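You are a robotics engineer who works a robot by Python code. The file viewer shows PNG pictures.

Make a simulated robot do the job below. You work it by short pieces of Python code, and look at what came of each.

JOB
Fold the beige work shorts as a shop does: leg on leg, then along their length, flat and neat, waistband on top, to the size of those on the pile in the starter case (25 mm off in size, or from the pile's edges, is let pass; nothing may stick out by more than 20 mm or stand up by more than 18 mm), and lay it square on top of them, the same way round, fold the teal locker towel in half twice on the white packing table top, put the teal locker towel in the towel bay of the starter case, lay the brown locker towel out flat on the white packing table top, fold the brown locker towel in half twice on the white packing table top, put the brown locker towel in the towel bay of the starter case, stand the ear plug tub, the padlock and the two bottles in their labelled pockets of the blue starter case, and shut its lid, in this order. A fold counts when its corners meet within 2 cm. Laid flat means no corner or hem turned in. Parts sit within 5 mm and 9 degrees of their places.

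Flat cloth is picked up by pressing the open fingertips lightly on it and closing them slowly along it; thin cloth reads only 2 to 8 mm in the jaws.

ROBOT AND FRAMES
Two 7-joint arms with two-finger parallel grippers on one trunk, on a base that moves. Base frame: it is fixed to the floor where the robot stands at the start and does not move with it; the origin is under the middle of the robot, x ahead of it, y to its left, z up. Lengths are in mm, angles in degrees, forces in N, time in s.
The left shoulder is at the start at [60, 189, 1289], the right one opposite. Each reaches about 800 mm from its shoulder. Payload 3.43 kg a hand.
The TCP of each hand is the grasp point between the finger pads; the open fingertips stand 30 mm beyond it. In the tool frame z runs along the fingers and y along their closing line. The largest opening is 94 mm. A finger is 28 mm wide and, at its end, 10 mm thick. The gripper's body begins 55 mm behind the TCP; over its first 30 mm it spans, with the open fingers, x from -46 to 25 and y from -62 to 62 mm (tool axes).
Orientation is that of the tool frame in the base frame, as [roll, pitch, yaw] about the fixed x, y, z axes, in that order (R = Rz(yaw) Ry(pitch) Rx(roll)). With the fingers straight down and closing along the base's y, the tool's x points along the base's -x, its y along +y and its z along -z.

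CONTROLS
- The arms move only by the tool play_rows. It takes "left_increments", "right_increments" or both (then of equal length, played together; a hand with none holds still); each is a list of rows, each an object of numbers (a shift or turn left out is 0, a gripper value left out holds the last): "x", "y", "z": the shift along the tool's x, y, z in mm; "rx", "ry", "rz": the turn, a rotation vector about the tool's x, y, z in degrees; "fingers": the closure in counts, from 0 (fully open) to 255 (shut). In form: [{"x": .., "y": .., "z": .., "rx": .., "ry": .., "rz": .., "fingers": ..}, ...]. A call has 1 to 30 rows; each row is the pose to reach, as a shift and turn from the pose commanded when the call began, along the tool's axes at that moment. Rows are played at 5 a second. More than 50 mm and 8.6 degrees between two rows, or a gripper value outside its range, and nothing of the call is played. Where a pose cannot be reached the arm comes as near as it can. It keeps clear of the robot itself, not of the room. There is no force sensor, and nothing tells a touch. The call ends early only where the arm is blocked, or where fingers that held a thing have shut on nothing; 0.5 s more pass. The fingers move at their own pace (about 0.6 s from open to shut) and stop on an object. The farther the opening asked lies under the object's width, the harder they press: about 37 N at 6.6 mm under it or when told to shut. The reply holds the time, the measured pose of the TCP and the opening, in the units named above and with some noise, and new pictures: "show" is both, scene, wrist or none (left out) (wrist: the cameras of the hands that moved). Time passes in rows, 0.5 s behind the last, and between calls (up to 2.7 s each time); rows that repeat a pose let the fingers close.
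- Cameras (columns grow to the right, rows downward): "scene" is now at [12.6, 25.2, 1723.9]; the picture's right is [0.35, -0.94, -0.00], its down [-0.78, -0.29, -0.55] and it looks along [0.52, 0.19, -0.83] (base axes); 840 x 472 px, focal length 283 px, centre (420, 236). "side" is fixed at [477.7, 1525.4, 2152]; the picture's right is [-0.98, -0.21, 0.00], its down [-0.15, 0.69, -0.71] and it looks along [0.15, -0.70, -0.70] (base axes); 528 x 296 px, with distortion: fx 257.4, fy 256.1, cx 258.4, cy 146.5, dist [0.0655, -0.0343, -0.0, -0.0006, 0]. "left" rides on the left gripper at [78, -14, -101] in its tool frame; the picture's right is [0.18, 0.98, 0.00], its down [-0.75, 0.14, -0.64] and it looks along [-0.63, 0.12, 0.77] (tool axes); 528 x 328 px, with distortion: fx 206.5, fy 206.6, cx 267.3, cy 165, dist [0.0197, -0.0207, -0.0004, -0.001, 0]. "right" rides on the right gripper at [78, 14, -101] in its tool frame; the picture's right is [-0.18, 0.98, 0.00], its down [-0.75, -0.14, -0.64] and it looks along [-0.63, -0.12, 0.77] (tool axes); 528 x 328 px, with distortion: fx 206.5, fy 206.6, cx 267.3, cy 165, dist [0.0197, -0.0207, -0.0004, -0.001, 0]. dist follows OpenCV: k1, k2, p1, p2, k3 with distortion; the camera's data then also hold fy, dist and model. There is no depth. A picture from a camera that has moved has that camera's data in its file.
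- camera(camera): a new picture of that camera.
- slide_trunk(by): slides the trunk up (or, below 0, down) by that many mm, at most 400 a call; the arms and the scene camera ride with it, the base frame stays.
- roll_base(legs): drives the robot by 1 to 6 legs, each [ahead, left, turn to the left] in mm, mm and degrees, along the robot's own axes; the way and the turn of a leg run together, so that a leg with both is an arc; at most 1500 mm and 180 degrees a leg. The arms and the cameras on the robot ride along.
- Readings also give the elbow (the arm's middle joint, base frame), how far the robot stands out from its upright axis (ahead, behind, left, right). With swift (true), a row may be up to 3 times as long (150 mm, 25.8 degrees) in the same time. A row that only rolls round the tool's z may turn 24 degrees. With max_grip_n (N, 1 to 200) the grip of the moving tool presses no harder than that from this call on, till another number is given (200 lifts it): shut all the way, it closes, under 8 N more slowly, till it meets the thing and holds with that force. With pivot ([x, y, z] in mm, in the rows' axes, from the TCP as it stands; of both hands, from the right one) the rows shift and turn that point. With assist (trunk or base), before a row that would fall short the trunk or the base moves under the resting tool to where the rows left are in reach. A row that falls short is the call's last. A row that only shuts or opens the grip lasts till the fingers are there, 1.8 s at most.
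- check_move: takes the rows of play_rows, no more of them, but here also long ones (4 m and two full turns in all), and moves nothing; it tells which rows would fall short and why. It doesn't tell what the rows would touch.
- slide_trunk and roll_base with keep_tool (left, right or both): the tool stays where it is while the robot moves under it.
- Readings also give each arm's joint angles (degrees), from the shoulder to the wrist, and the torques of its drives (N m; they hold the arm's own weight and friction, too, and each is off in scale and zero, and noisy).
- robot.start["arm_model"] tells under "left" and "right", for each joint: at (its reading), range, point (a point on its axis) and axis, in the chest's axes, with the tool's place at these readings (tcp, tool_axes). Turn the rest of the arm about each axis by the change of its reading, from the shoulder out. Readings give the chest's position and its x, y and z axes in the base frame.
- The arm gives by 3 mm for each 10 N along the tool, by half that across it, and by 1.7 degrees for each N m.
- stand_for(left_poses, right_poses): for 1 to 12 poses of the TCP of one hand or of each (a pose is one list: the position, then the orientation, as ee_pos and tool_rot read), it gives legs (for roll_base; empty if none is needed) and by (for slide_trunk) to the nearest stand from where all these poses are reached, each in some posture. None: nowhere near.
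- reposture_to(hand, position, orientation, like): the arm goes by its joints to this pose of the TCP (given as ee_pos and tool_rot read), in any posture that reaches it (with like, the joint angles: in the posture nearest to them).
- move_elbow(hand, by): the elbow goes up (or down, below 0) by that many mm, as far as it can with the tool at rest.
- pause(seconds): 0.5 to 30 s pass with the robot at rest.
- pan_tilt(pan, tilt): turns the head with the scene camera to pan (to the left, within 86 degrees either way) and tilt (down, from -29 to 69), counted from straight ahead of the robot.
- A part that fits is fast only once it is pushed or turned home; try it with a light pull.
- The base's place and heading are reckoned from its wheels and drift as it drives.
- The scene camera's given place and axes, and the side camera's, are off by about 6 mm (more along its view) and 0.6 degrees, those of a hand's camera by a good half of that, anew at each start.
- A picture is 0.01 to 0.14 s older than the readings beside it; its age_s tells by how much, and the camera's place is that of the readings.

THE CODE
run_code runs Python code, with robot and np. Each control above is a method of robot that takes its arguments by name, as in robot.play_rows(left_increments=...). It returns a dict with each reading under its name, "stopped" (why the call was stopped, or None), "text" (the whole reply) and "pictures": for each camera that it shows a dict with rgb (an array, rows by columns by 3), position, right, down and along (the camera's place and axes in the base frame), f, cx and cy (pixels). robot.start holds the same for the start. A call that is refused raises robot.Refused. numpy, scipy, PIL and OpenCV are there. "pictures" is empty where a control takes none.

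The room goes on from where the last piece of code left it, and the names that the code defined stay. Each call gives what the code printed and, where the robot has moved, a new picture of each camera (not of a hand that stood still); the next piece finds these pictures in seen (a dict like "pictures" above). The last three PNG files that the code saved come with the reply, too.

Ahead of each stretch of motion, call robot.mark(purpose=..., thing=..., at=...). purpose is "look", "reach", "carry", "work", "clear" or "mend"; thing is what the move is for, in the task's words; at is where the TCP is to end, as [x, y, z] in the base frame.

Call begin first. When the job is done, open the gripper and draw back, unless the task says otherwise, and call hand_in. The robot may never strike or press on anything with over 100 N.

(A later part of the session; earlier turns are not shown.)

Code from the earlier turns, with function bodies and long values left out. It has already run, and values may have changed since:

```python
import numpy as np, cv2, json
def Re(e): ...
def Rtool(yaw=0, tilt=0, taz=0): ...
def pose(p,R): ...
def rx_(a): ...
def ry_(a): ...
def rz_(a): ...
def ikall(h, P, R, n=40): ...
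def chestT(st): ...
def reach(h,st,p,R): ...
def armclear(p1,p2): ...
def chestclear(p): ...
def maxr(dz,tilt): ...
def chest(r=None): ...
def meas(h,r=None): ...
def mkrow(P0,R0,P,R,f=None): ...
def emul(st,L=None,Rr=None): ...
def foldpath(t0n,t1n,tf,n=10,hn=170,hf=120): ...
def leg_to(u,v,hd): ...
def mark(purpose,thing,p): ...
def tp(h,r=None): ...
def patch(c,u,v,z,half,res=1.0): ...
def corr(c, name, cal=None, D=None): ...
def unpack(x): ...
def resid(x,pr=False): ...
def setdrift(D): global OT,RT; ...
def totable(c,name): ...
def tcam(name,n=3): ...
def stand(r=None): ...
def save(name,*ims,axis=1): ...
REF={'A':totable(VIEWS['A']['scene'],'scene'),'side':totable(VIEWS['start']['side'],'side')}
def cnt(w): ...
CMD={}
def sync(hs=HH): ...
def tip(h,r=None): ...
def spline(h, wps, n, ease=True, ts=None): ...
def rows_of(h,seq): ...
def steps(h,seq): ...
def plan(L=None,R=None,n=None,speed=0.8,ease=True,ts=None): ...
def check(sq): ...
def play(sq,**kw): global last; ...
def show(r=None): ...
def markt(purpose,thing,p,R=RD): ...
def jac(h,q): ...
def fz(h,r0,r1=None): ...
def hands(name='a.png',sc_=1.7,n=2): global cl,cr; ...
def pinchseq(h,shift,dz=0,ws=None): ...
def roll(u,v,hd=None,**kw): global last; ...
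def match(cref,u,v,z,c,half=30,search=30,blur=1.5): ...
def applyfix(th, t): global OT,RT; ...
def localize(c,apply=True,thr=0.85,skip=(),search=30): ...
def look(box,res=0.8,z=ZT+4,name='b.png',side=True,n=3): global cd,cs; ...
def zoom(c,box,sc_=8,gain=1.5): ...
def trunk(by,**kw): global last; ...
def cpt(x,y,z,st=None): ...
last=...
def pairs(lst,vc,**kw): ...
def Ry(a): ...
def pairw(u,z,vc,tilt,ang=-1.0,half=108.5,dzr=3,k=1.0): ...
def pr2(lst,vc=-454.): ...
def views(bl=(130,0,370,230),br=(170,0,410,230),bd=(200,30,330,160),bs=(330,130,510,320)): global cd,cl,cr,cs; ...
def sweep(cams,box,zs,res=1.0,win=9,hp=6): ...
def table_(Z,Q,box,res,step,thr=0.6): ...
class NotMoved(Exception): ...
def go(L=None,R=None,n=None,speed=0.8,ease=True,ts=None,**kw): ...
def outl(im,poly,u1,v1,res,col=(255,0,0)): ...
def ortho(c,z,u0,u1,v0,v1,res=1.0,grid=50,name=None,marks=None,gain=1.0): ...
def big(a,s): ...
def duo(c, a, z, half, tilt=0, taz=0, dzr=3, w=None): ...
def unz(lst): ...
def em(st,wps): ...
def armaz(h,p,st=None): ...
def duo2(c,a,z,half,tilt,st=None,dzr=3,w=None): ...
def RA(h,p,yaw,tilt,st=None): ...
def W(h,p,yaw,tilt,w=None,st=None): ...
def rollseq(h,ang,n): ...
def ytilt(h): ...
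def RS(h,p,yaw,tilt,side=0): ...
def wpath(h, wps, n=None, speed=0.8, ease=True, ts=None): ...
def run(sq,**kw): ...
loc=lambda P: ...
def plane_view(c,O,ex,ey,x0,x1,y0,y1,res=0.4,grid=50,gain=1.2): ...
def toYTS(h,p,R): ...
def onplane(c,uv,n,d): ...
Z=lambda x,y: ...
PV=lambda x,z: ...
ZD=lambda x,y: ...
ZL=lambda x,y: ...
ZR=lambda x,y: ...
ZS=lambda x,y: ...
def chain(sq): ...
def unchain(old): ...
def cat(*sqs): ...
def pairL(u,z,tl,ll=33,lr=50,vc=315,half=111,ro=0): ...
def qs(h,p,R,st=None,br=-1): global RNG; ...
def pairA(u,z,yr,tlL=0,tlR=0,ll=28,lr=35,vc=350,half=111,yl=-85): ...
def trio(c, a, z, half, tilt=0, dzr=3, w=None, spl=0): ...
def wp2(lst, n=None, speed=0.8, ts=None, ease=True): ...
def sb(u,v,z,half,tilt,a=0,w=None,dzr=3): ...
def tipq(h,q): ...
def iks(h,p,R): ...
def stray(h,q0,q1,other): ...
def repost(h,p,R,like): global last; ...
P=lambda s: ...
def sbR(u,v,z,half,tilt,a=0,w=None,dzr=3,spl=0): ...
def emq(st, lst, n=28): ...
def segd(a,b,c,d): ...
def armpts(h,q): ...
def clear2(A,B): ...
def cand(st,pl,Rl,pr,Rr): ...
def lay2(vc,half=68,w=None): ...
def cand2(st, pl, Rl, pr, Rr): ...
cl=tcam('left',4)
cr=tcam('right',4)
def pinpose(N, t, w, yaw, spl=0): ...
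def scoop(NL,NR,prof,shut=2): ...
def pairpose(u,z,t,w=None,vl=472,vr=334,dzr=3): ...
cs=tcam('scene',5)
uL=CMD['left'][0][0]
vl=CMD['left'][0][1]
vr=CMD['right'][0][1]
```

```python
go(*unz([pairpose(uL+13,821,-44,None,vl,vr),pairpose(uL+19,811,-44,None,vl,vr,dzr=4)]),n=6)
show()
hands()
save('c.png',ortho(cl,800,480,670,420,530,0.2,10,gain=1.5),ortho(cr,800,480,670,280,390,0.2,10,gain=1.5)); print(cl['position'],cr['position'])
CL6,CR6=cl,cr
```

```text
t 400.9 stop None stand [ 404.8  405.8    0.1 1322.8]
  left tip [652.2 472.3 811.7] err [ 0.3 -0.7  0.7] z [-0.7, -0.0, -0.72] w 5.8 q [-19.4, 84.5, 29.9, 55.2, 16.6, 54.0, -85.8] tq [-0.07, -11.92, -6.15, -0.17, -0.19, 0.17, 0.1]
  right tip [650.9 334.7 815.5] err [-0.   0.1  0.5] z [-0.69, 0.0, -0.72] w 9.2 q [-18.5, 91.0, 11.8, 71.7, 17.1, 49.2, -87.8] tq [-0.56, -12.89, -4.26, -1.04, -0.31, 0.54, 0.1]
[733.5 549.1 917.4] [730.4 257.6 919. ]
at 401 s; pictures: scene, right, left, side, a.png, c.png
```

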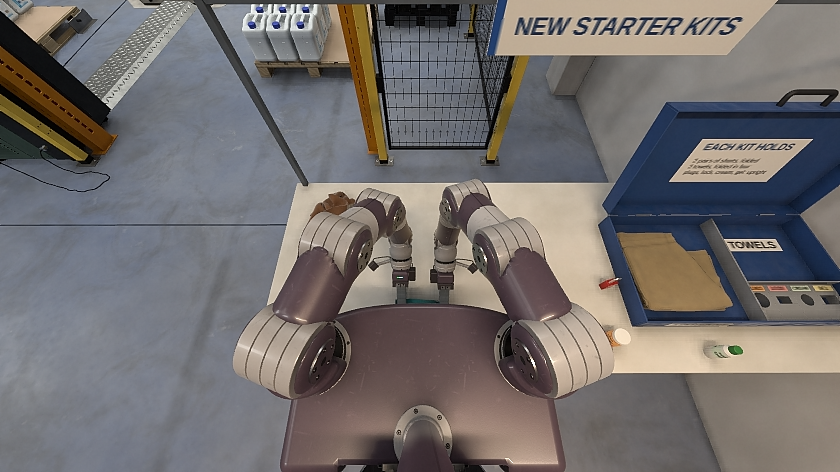

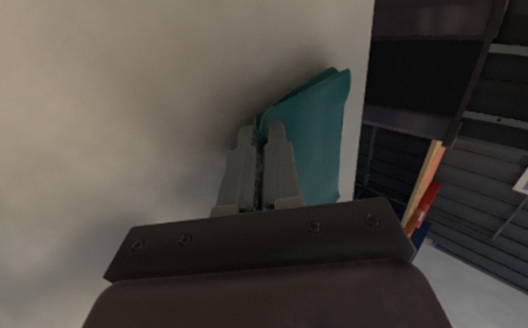

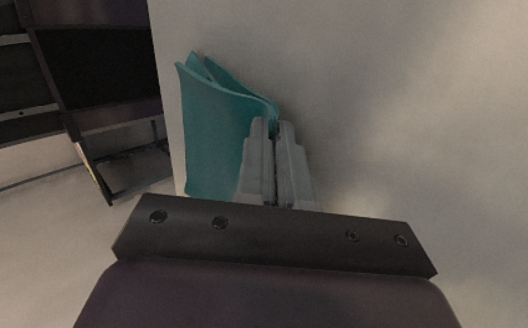

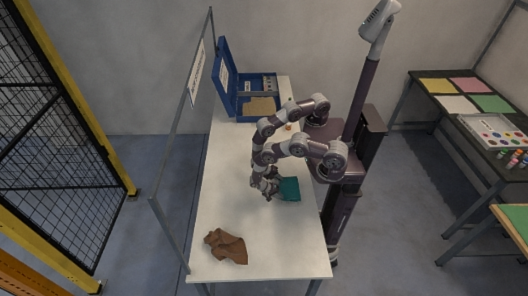

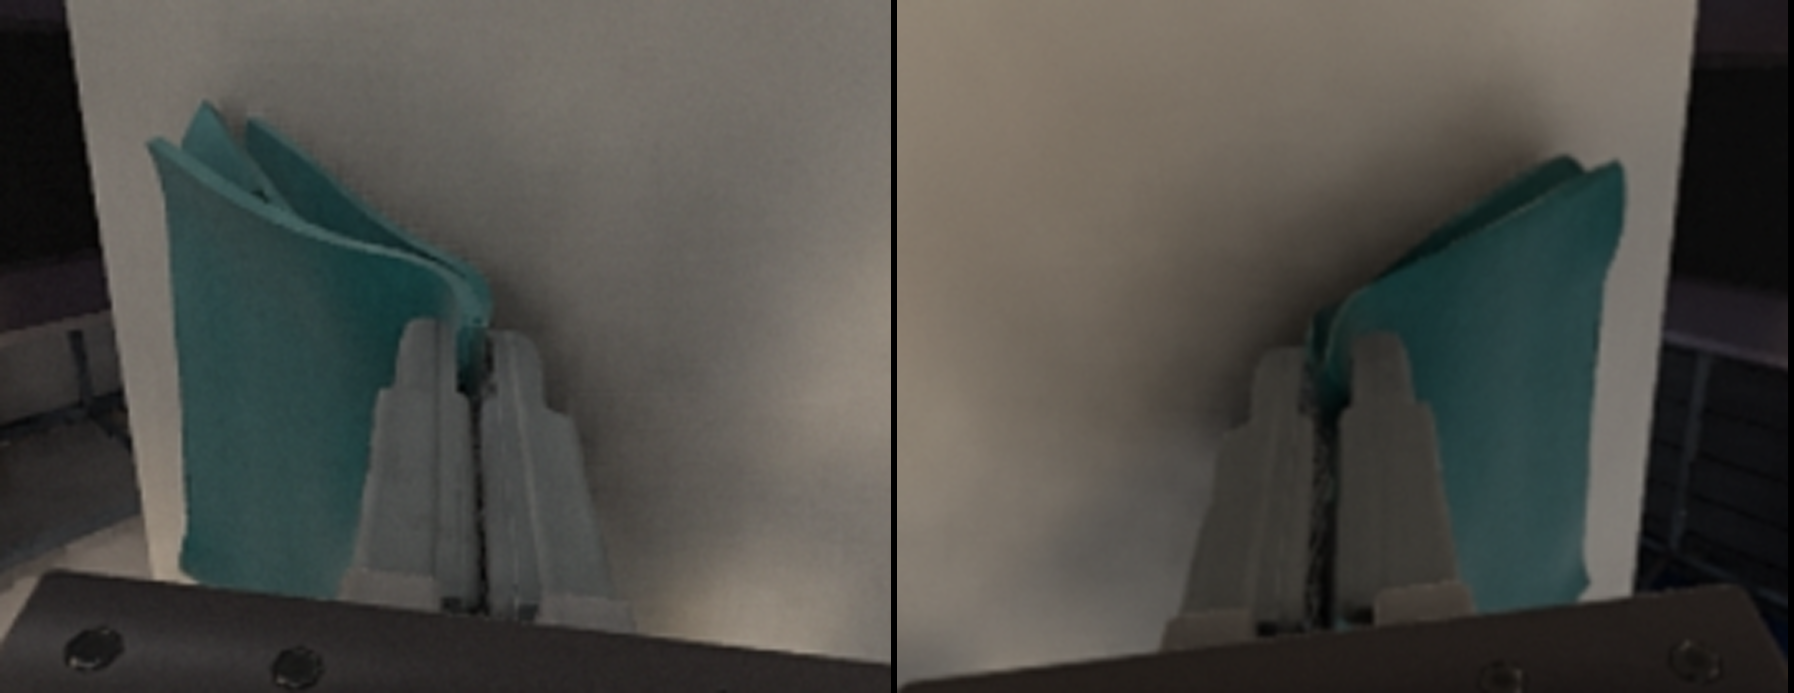

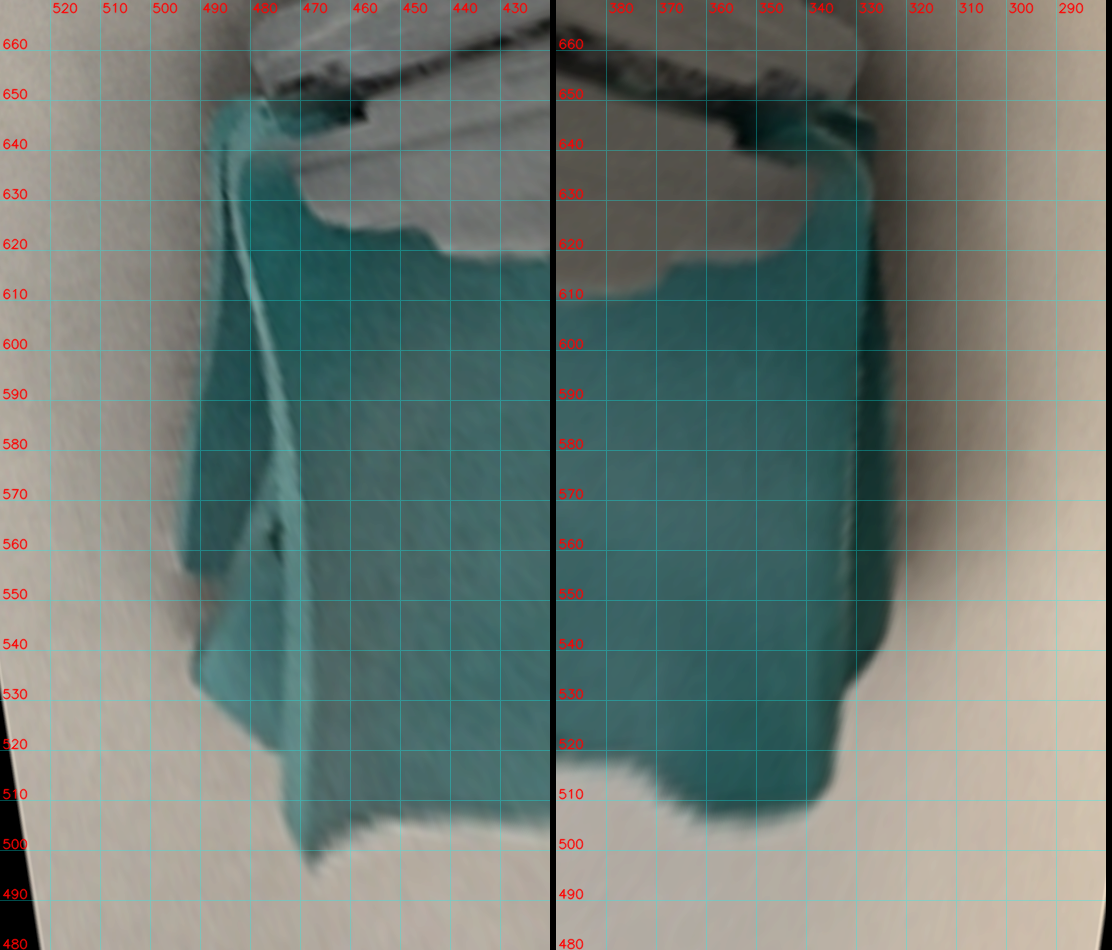

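```python
markt('clear','teal locker towel',(645,472,850),Ry(24)@Rtool(-90))
u0=CMD['left'][0][0]
go(*unz([pairpose(u0,816,-44,18,vl,vr),pairpose(u0+4,824,-41,24,vl,vr),pairpose(u0+2,852,-24,44,vl,vr)]),n=8,ts=[0.25,0.5,1])
show()
hands()
save('c.png',ortho(cl,800,500,690,420,530,0.2,10,gain=1.5),ortho(cr,800,500,690,280,390,0.2,10,gain=1.5)); print(cl['position'],cr['position'])
CL7,CR7=cl,cr
cd=tcam('side',8); save('b.png',zoom(cd,(265,165,315,212),16,1.3))
```

```text
t 403.0 stop None stand [ 404.8  405.8    0.1 1326.1]
  left tip [654.2 472.9 851.7] err [ 0.3 -0.  -0.3] z [-0.41, 0.0, -0.91] w 43.9 q [-23.5, 59.5, 43.3, 79.2, 24.5, 22.3, -91.4] tq [-0.72, -12.16, -6.97, 0.42, 0.04, 0.46, 0.0]
  right tip [653.2 334.1 854.2] err [ 0.3 -0.4 -0.8] z [-0.41, -0.0, -0.91] w 43.9 q [-22.5, 68.2, 24.7, 94.2, 30.8, 17.5, -98.5] tq [-0.93, -13.22, -3.99, -0.06, -0.14, 0.56, -0.07]
[694.6 549.4 978.9] [692.1 257.3 979.5]
at 403 s; pictures: scene, right, left, side, a.png, c.png, b.png
```

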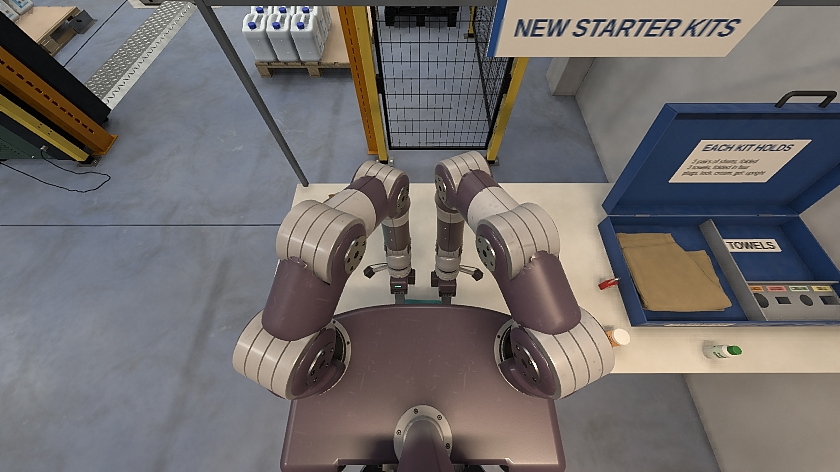

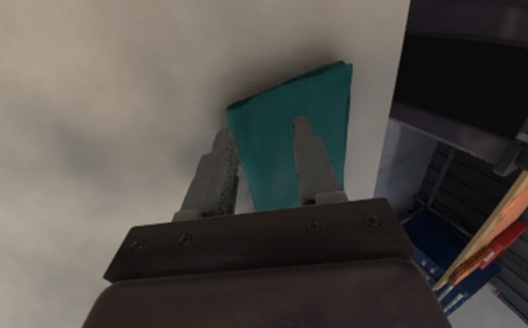

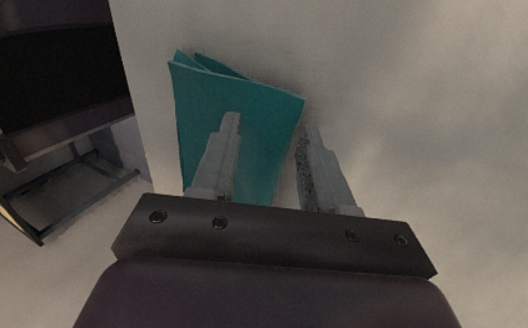

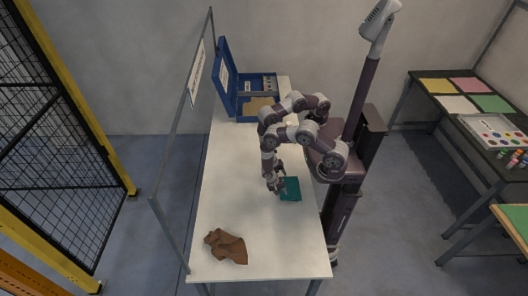

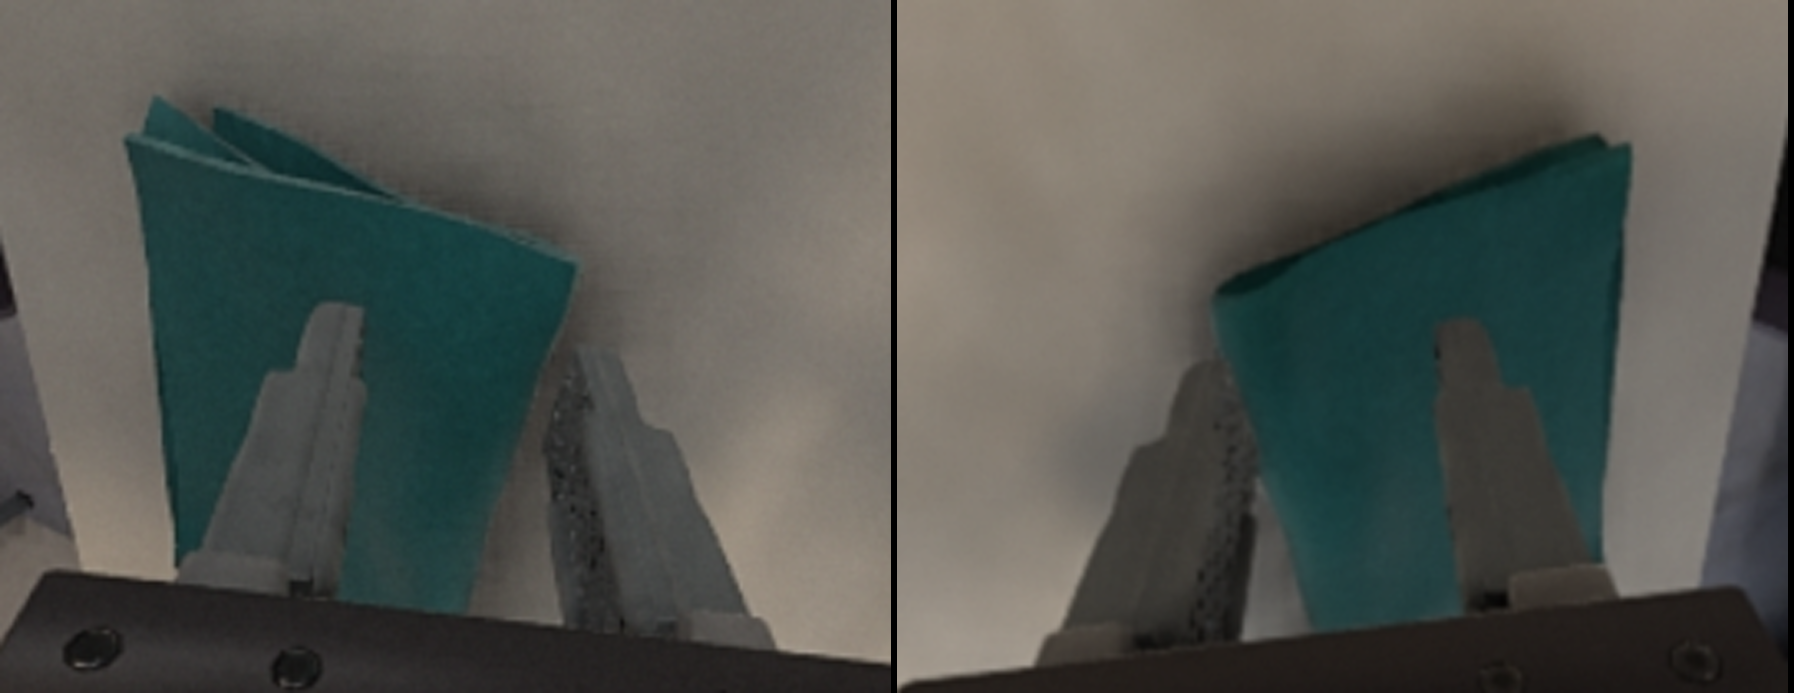

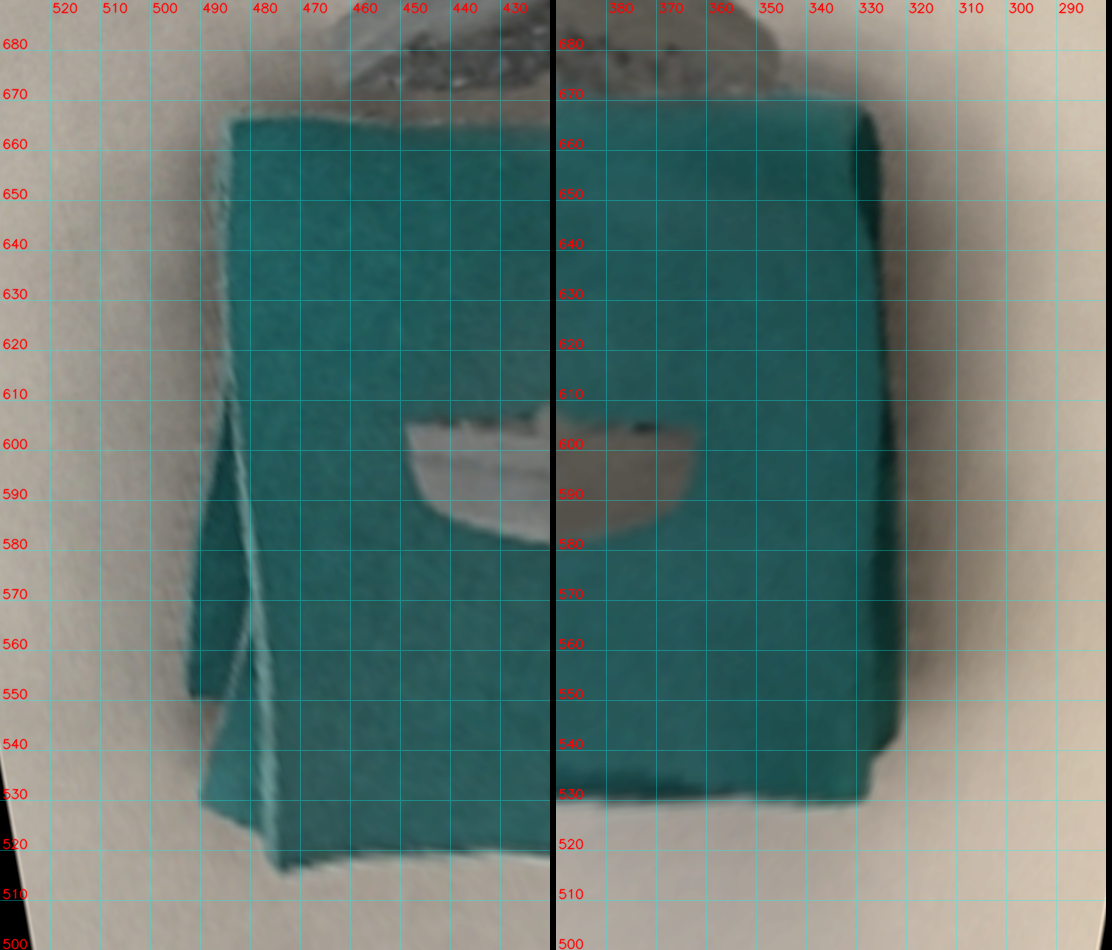

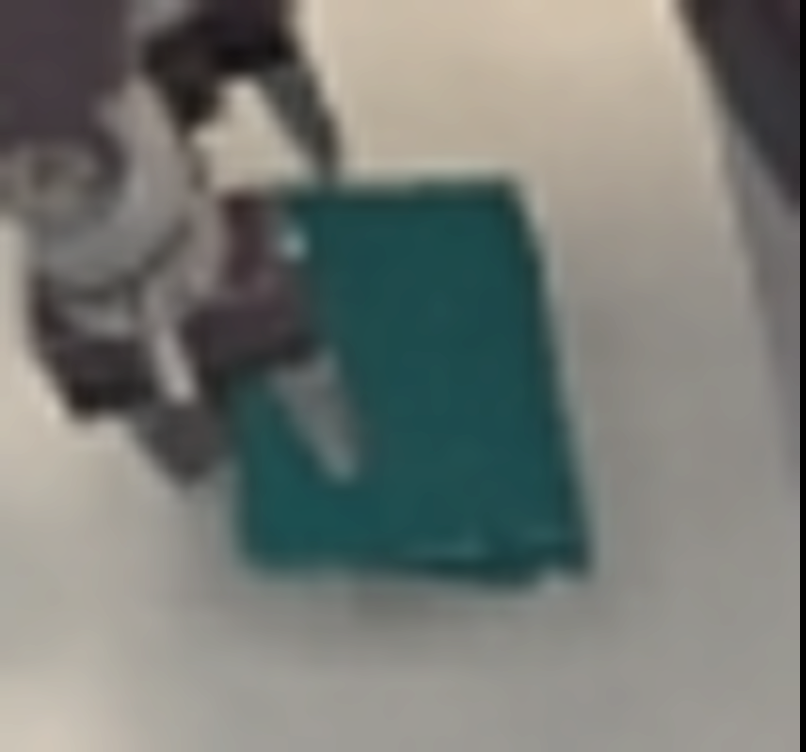

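```python
markt('reach','teal locker towel',(650,472,806),Ry(14)@Rtool(-90))
go(*unz([pairpose(650,852,-20,44,vl,vr)]),n=2) if False else None
roll(262,404,0,keep_tool='both'); print(last['text'][-30:])
cs=localize(tcam('scene',8)); sync(); show()
cl=tcam('left',4);cr=tcam('right',4)
save('c.png',ortho(cl,800,500,690,420,530,0.2,10,gain=1.5),ortho(cr,800,500,690,280,390,0.2,10,gain=1.5)); print(cl['position'],cr['position'],cs['position'])
save('b.png',ortho(cs,812,500,690,290,520,0.2,10,gain=1.3))
```

```text
]
head pan, tilt: [-0.1, 62.1]
fix deg -0.20 [2.3 0.9] [('towL 0.85', [-0.1, -1.4]), ('towR 0.97', [0.1, 1.4])]
t 406.5 stop None stand [ 269.   403.5   -0.  1326.5]
  left tip [659.2 472.6 851.1] err [0. 0. 0.] z [-0.41, 0.0, -0.91] w 43.9 q [-15.8, 76.4, 23.7, 56.6, 8.6, 46.9, -81.6] tq [-0.97, -15.61, -9.79, -1.43, 0.09, 0.41, 0.02]
  right tip [658.3 334.  854.1] err [0. 0. 0.] z [-0.41, -0.0, -0.91] w 43.9 q [-15.6, 82.2, 8.1, 69.8, 9.1, 43.5, -82.0] tq [-1.45, -15.15, -6.18, -2.35, -0.06, 0.56, -0.04]
[700.  548.8 978.2] [697.1 257.  979.2] [ 283.5  405.7 1746.4]
at 406 s; pictures: scene, side, c.png, b.png
```

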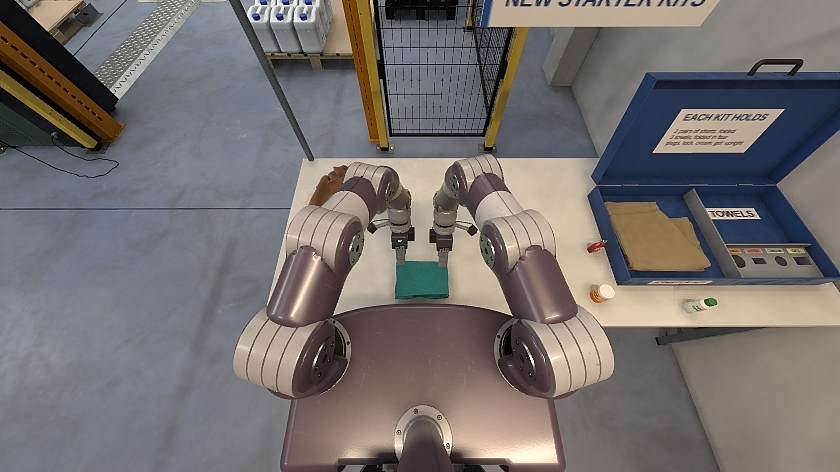

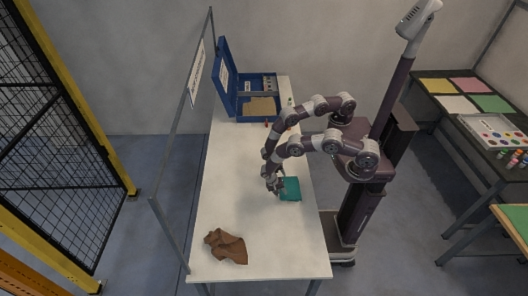

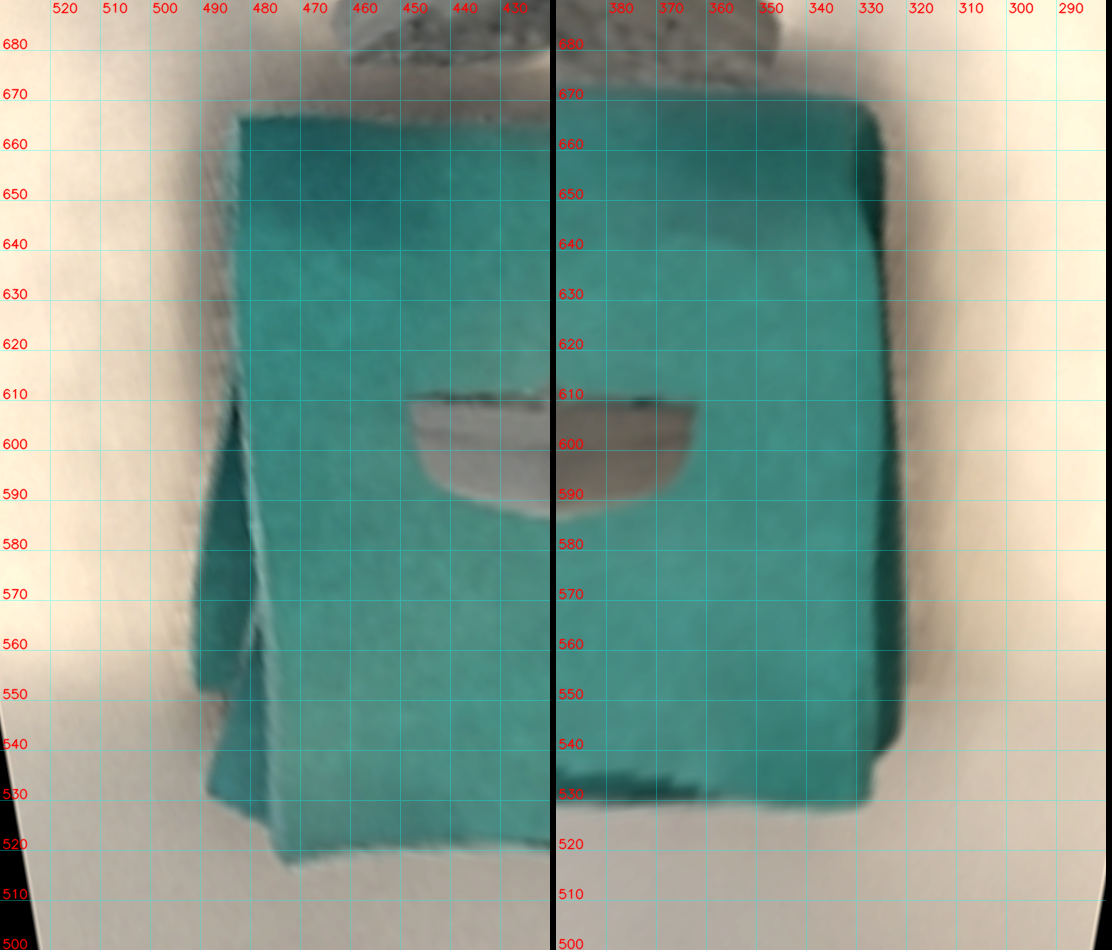

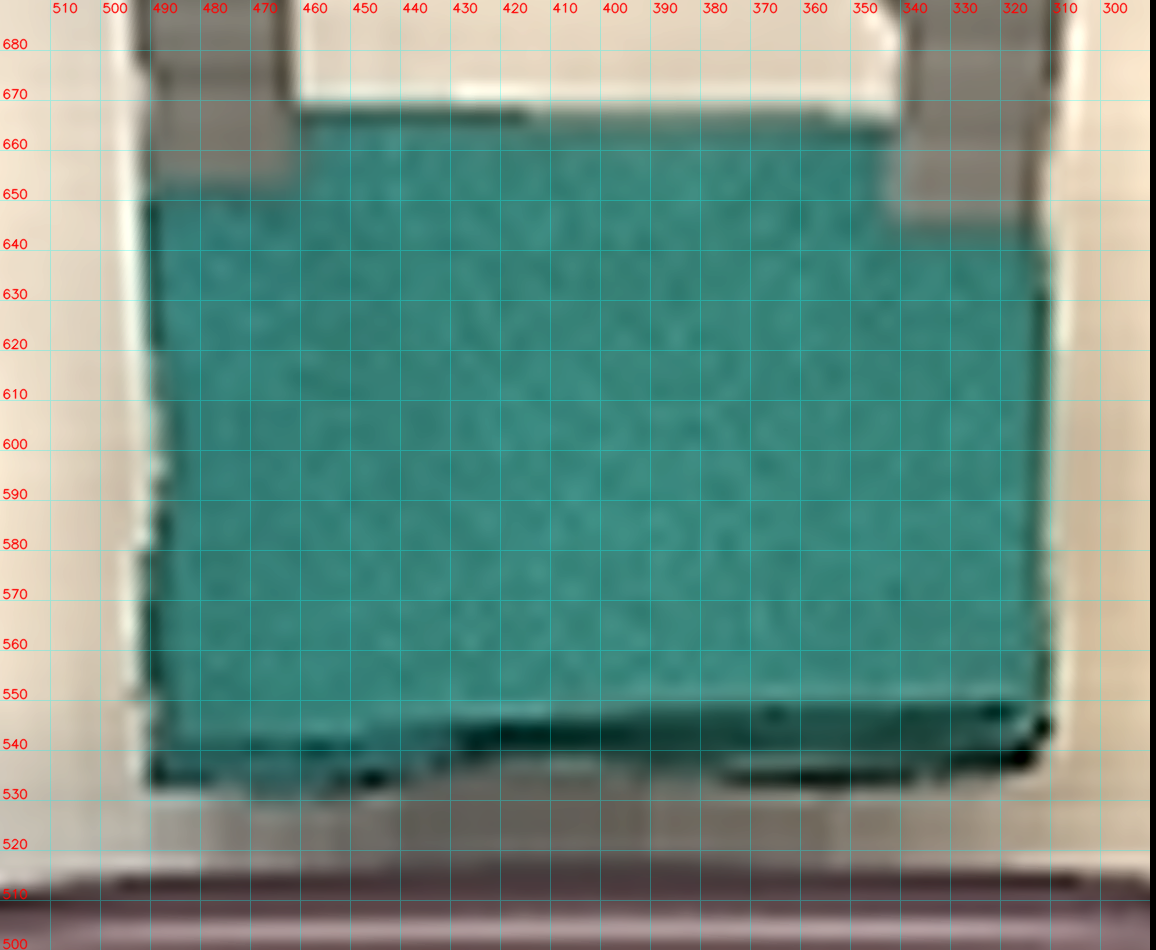

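```python
NL=np.array([623,469,808.]); NR=np.array([627,333,810.5])
for t,w in((-13,52),(-18,38),(-14,26),(-6,18),(0,13),(3,11),(6,11)):
    a=pinpose(NL,t,w,-90);b=pinpose(NR,t,w,90)
    print(t,a[0].round(),cand(stand(),a[0],a[1],b[0],b[1]))
print(last['stands out'])
ims=[]
for k in ('B','C','D','D2'):
    c=REF[k]; print(k,np.round(c['position']))
save('a.png',*[ortho(REF[k],850,560,1000,-1000,-620,0.8,50,gain=1.3) for k in ('B','C','D')])
save('b.png',*[REF[k]['rgb'] for k in ('C','D')])
```

```text
-13 [648. 469. 802.] ([-18.0, 76.0, 32.0, 58.0, 9.0, 27.0, -80.0], [-17.0, 85.0, 11.0, 74.0, 10.0, 23.0, -82.0], np.int64(136))
-18 [641. 469. 802.] ([-18.0, 79.0, 30.0, 55.0, 10.0, 34.0, -81.0], [-17.0, 88.0, 8.0, 71.0, 10.0, 31.0, -83.0], np.int64(136))
-14 [636. 469. 805.] ([-19.0, 76.0, 29.0, 63.0, 11.0, 25.0, -81.0], [-18.0, 85.0, 9.0, 78.0, 11.0, 22.0, -83.0], np.int64(136))
-6 [632. 469. 807.] ([-21.0, 76.0, 22.0, 80.0, 15.0, 8.0, -84.0], [-20.0, 82.0, 9.0, 88.0, 17.0, 7.0, -88.0], np.int64(136))
0 [630. 469. 808.] ([-22.0, 73.0, 26.0, 83.0, 0.0, -2.0, -68.0], [-21.0, 82.0, 7.0, 96.0, -0.0, -5.0, -69.0], np.int64(136))
3 [628. 469. 808.] ([-23.0, 73.0, 26.0, 86.0, 9.0, -8.0, -75.0], [-22.0, 82.0, 7.0, 98.0, 6.0, -10.0, -74.0], np.int64(136))
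6 [628. 469. 809.] ([-24.0, 73.0, 26.0, 88.0, 11.0, -13.0, -77.0], [-23.0, 82.0, 8.0, 100.0, 9.0, -15.0, -76.0], np.int64(132))
[540.0, 240.0, 270.0, 270.0]
B [ 429. -276. 1598.]
C [ 359.   33. 1649.]
D [ 365. -440. 1649.]
D2 [ 365. -440. 1652.]
at 406 s; pictures: a.png, b.png
```

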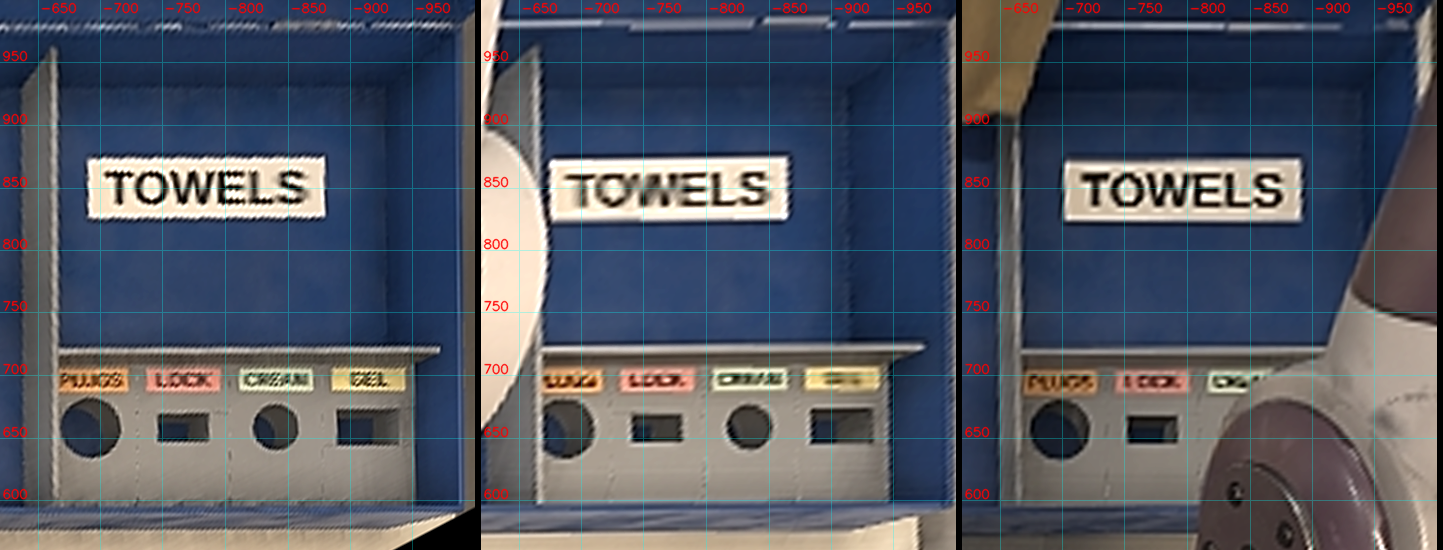

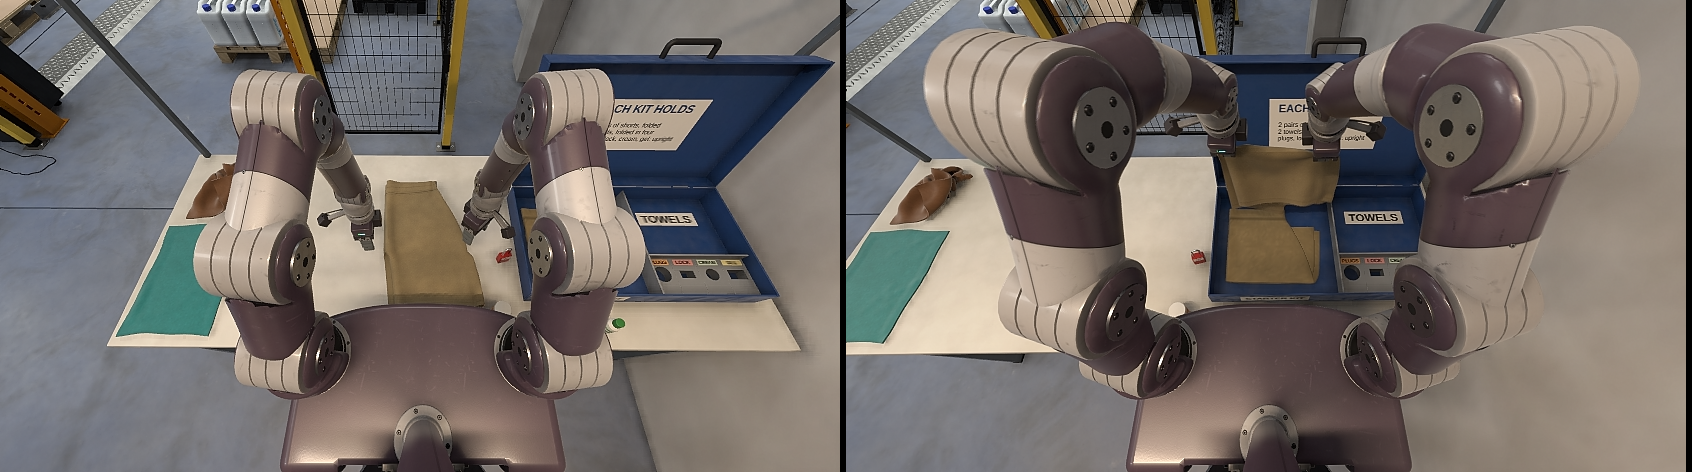

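```python
r0=last
markt('reach','teal locker towel',(648,469,803),Ry(11)@Rtool(-90))
a=pinpose(NL,-11,53,-90);b=pinpose(NR,-11,53,90)
go([(a[0]+[0,0,18],a[1],53),a],[(b[0]+[0,0,18],b[1],53),b],n=6)
show(); print(fz('left',r0),fz('right',r0))
hands()
```

```text
t 408.0 stop None stand [ 269.2  403.5   -0.  1326.6]
  left tip [648.8 468.2 805.5] err [-0.3 -0.8  2.5] z [-0.19, -0.0, -0.98] w 52.0 q [-18.7, 73.8, 32.4, 61.5, 9.3, 23.1, -80.5] tq [-0.36, -11.5, -7.45, -0.77, 0.03, 0.06, -0.04]
  right tip [652.5 333.3 807.6] err [-0.5  0.3  2.1] z [-0.19, 0.0, -0.98] w 52.4 q [-17.8, 81.0, 14.9, 75.1, 9.9, 19.7, -81.8] tq [-0.3, -11.69, -5.42, -1.91, -0.15, 0.07, -0.03]
(np.float64(11.763013392443243), [0.61, 4.11, 2.34, 0.66, -0.06, -0.35, -0.06]) (np.float64(8.472159700189994), [1.15, 3.46, 0.76, 0.44, -0.09, -0.49, 0.01])
at 408 s; pictures: scene, right, left, side, a.png
```

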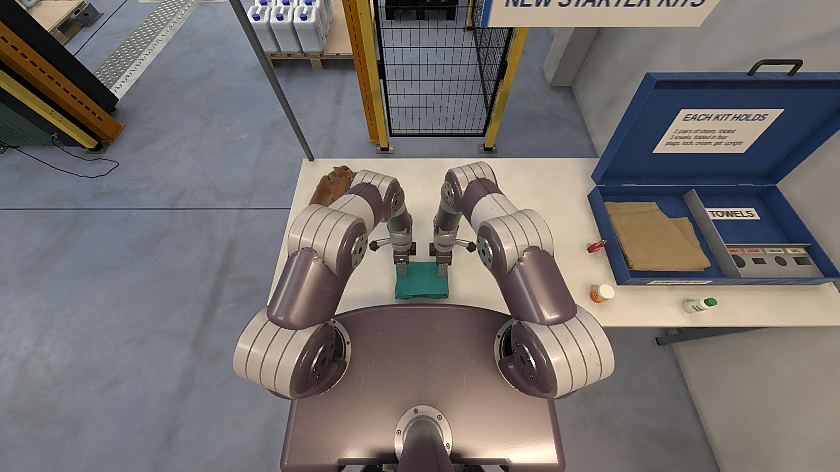

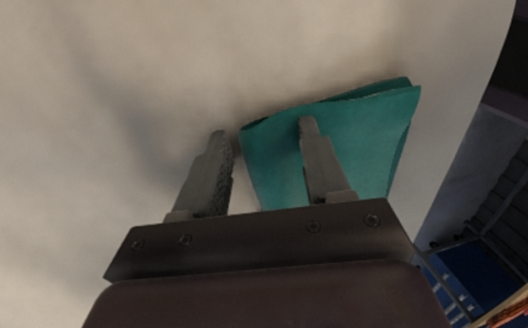

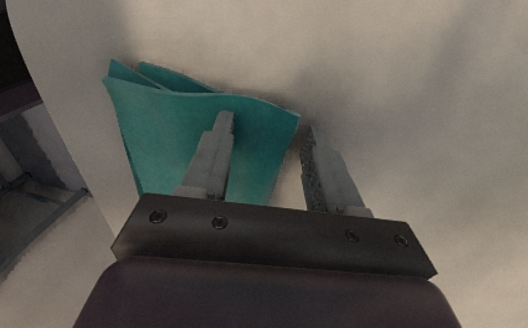

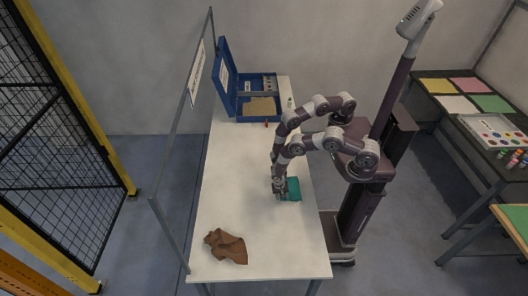

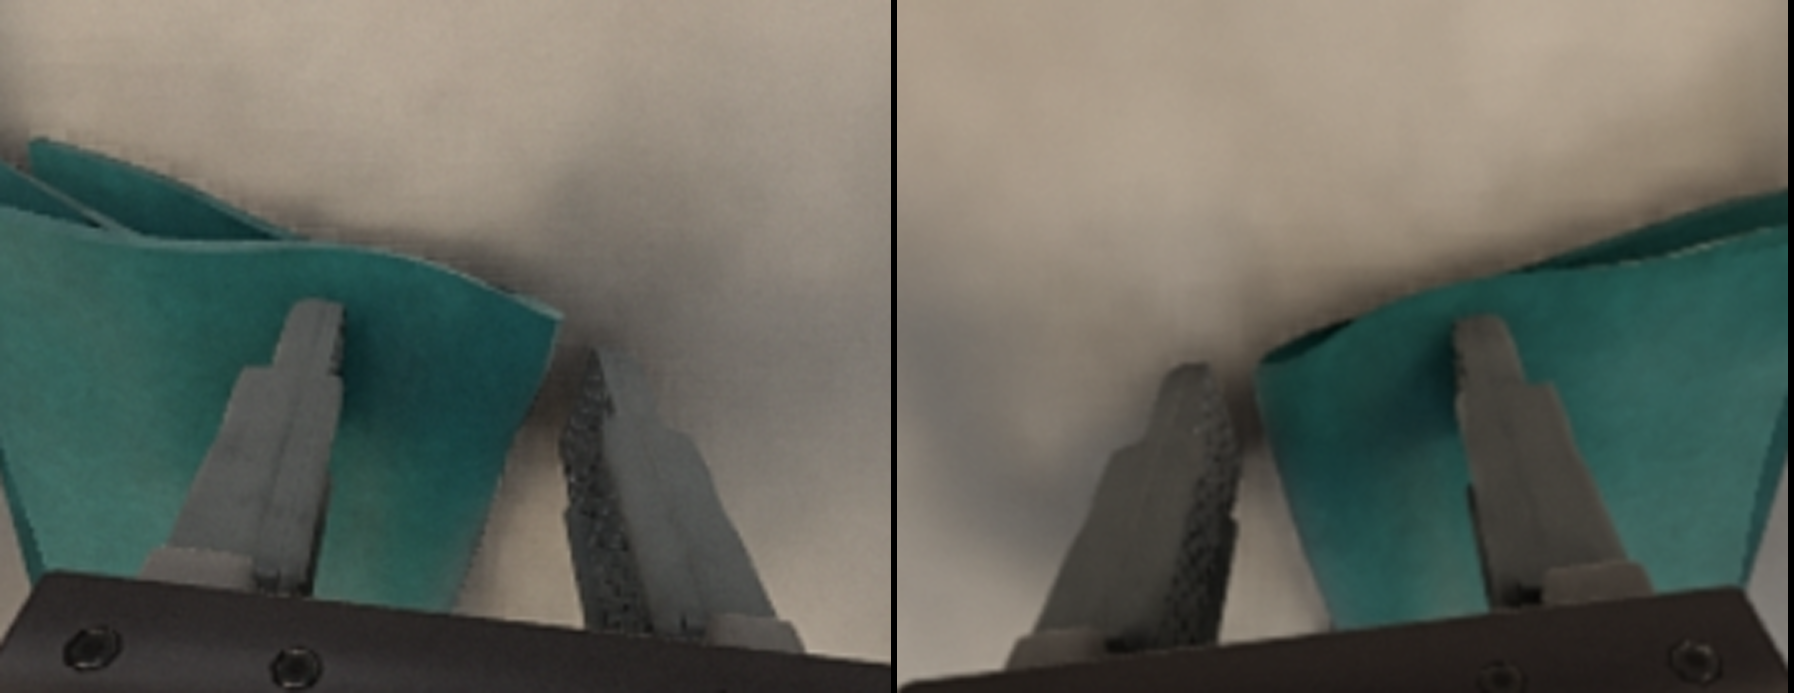

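```python
prof=[(-12,47),(-13.5,41),(-15,36),(-16,31),(-13,26),(-7,22),(-1,18),(3,14),(5,11),(5,11),(5,11),(5,11)]
sq=scoop(NL+[0,0,0.5],NR+[0,0,0.5],prof,3)
run(sq); show(); print(fz('left',r0),fz('right',r0))
hands()
save('c.png',ortho(cl,800,500,690,420,530,0.2,10,gain=1.5),ortho(cr,800,500,690,280,390,0.2,10,gain=1.5)); print(cl['position'],cr['position'])
```

```text
t 410.7 stop None stand [ 269.1  403.5   -0.  1329.6]
  left tip [629.5 468.1 812.5] err [ 1.  -0.9  3.5] z [0.09, -0.0, -1.0] w 13.3 q [-24.0, 67.1, 37.0, 80.1, 13.6, -9.3, -79.7] tq [-0.36, -8.42, -4.86, 1.04, 0.14, 0.06, -0.03]
  right tip [632.4 334.5 815.2] err [-0.   1.5  3.7] z [0.09, 0.01, -1.0] w 10.2 q [-22.6, 58.6, 53.9, 66.5, 23.0, -4.4, -90.3] tq [-0.07, -9.25, -3.14, -0.64, -0.12, 0.14, 0.08]
(np.float64(23.818176399196084), [0.61, 7.19, 4.93, 2.47, 0.05, -0.35, -0.05]) (np.float64(17.74963347992044), [1.38, 5.9, 3.04, 1.71, -0.06, -0.42, 0.12])
[602.  544.8 943.3] [605.6 256.7 943.3]
at 411 s; pictures: scene, right, left, side, a.png, c.png
```

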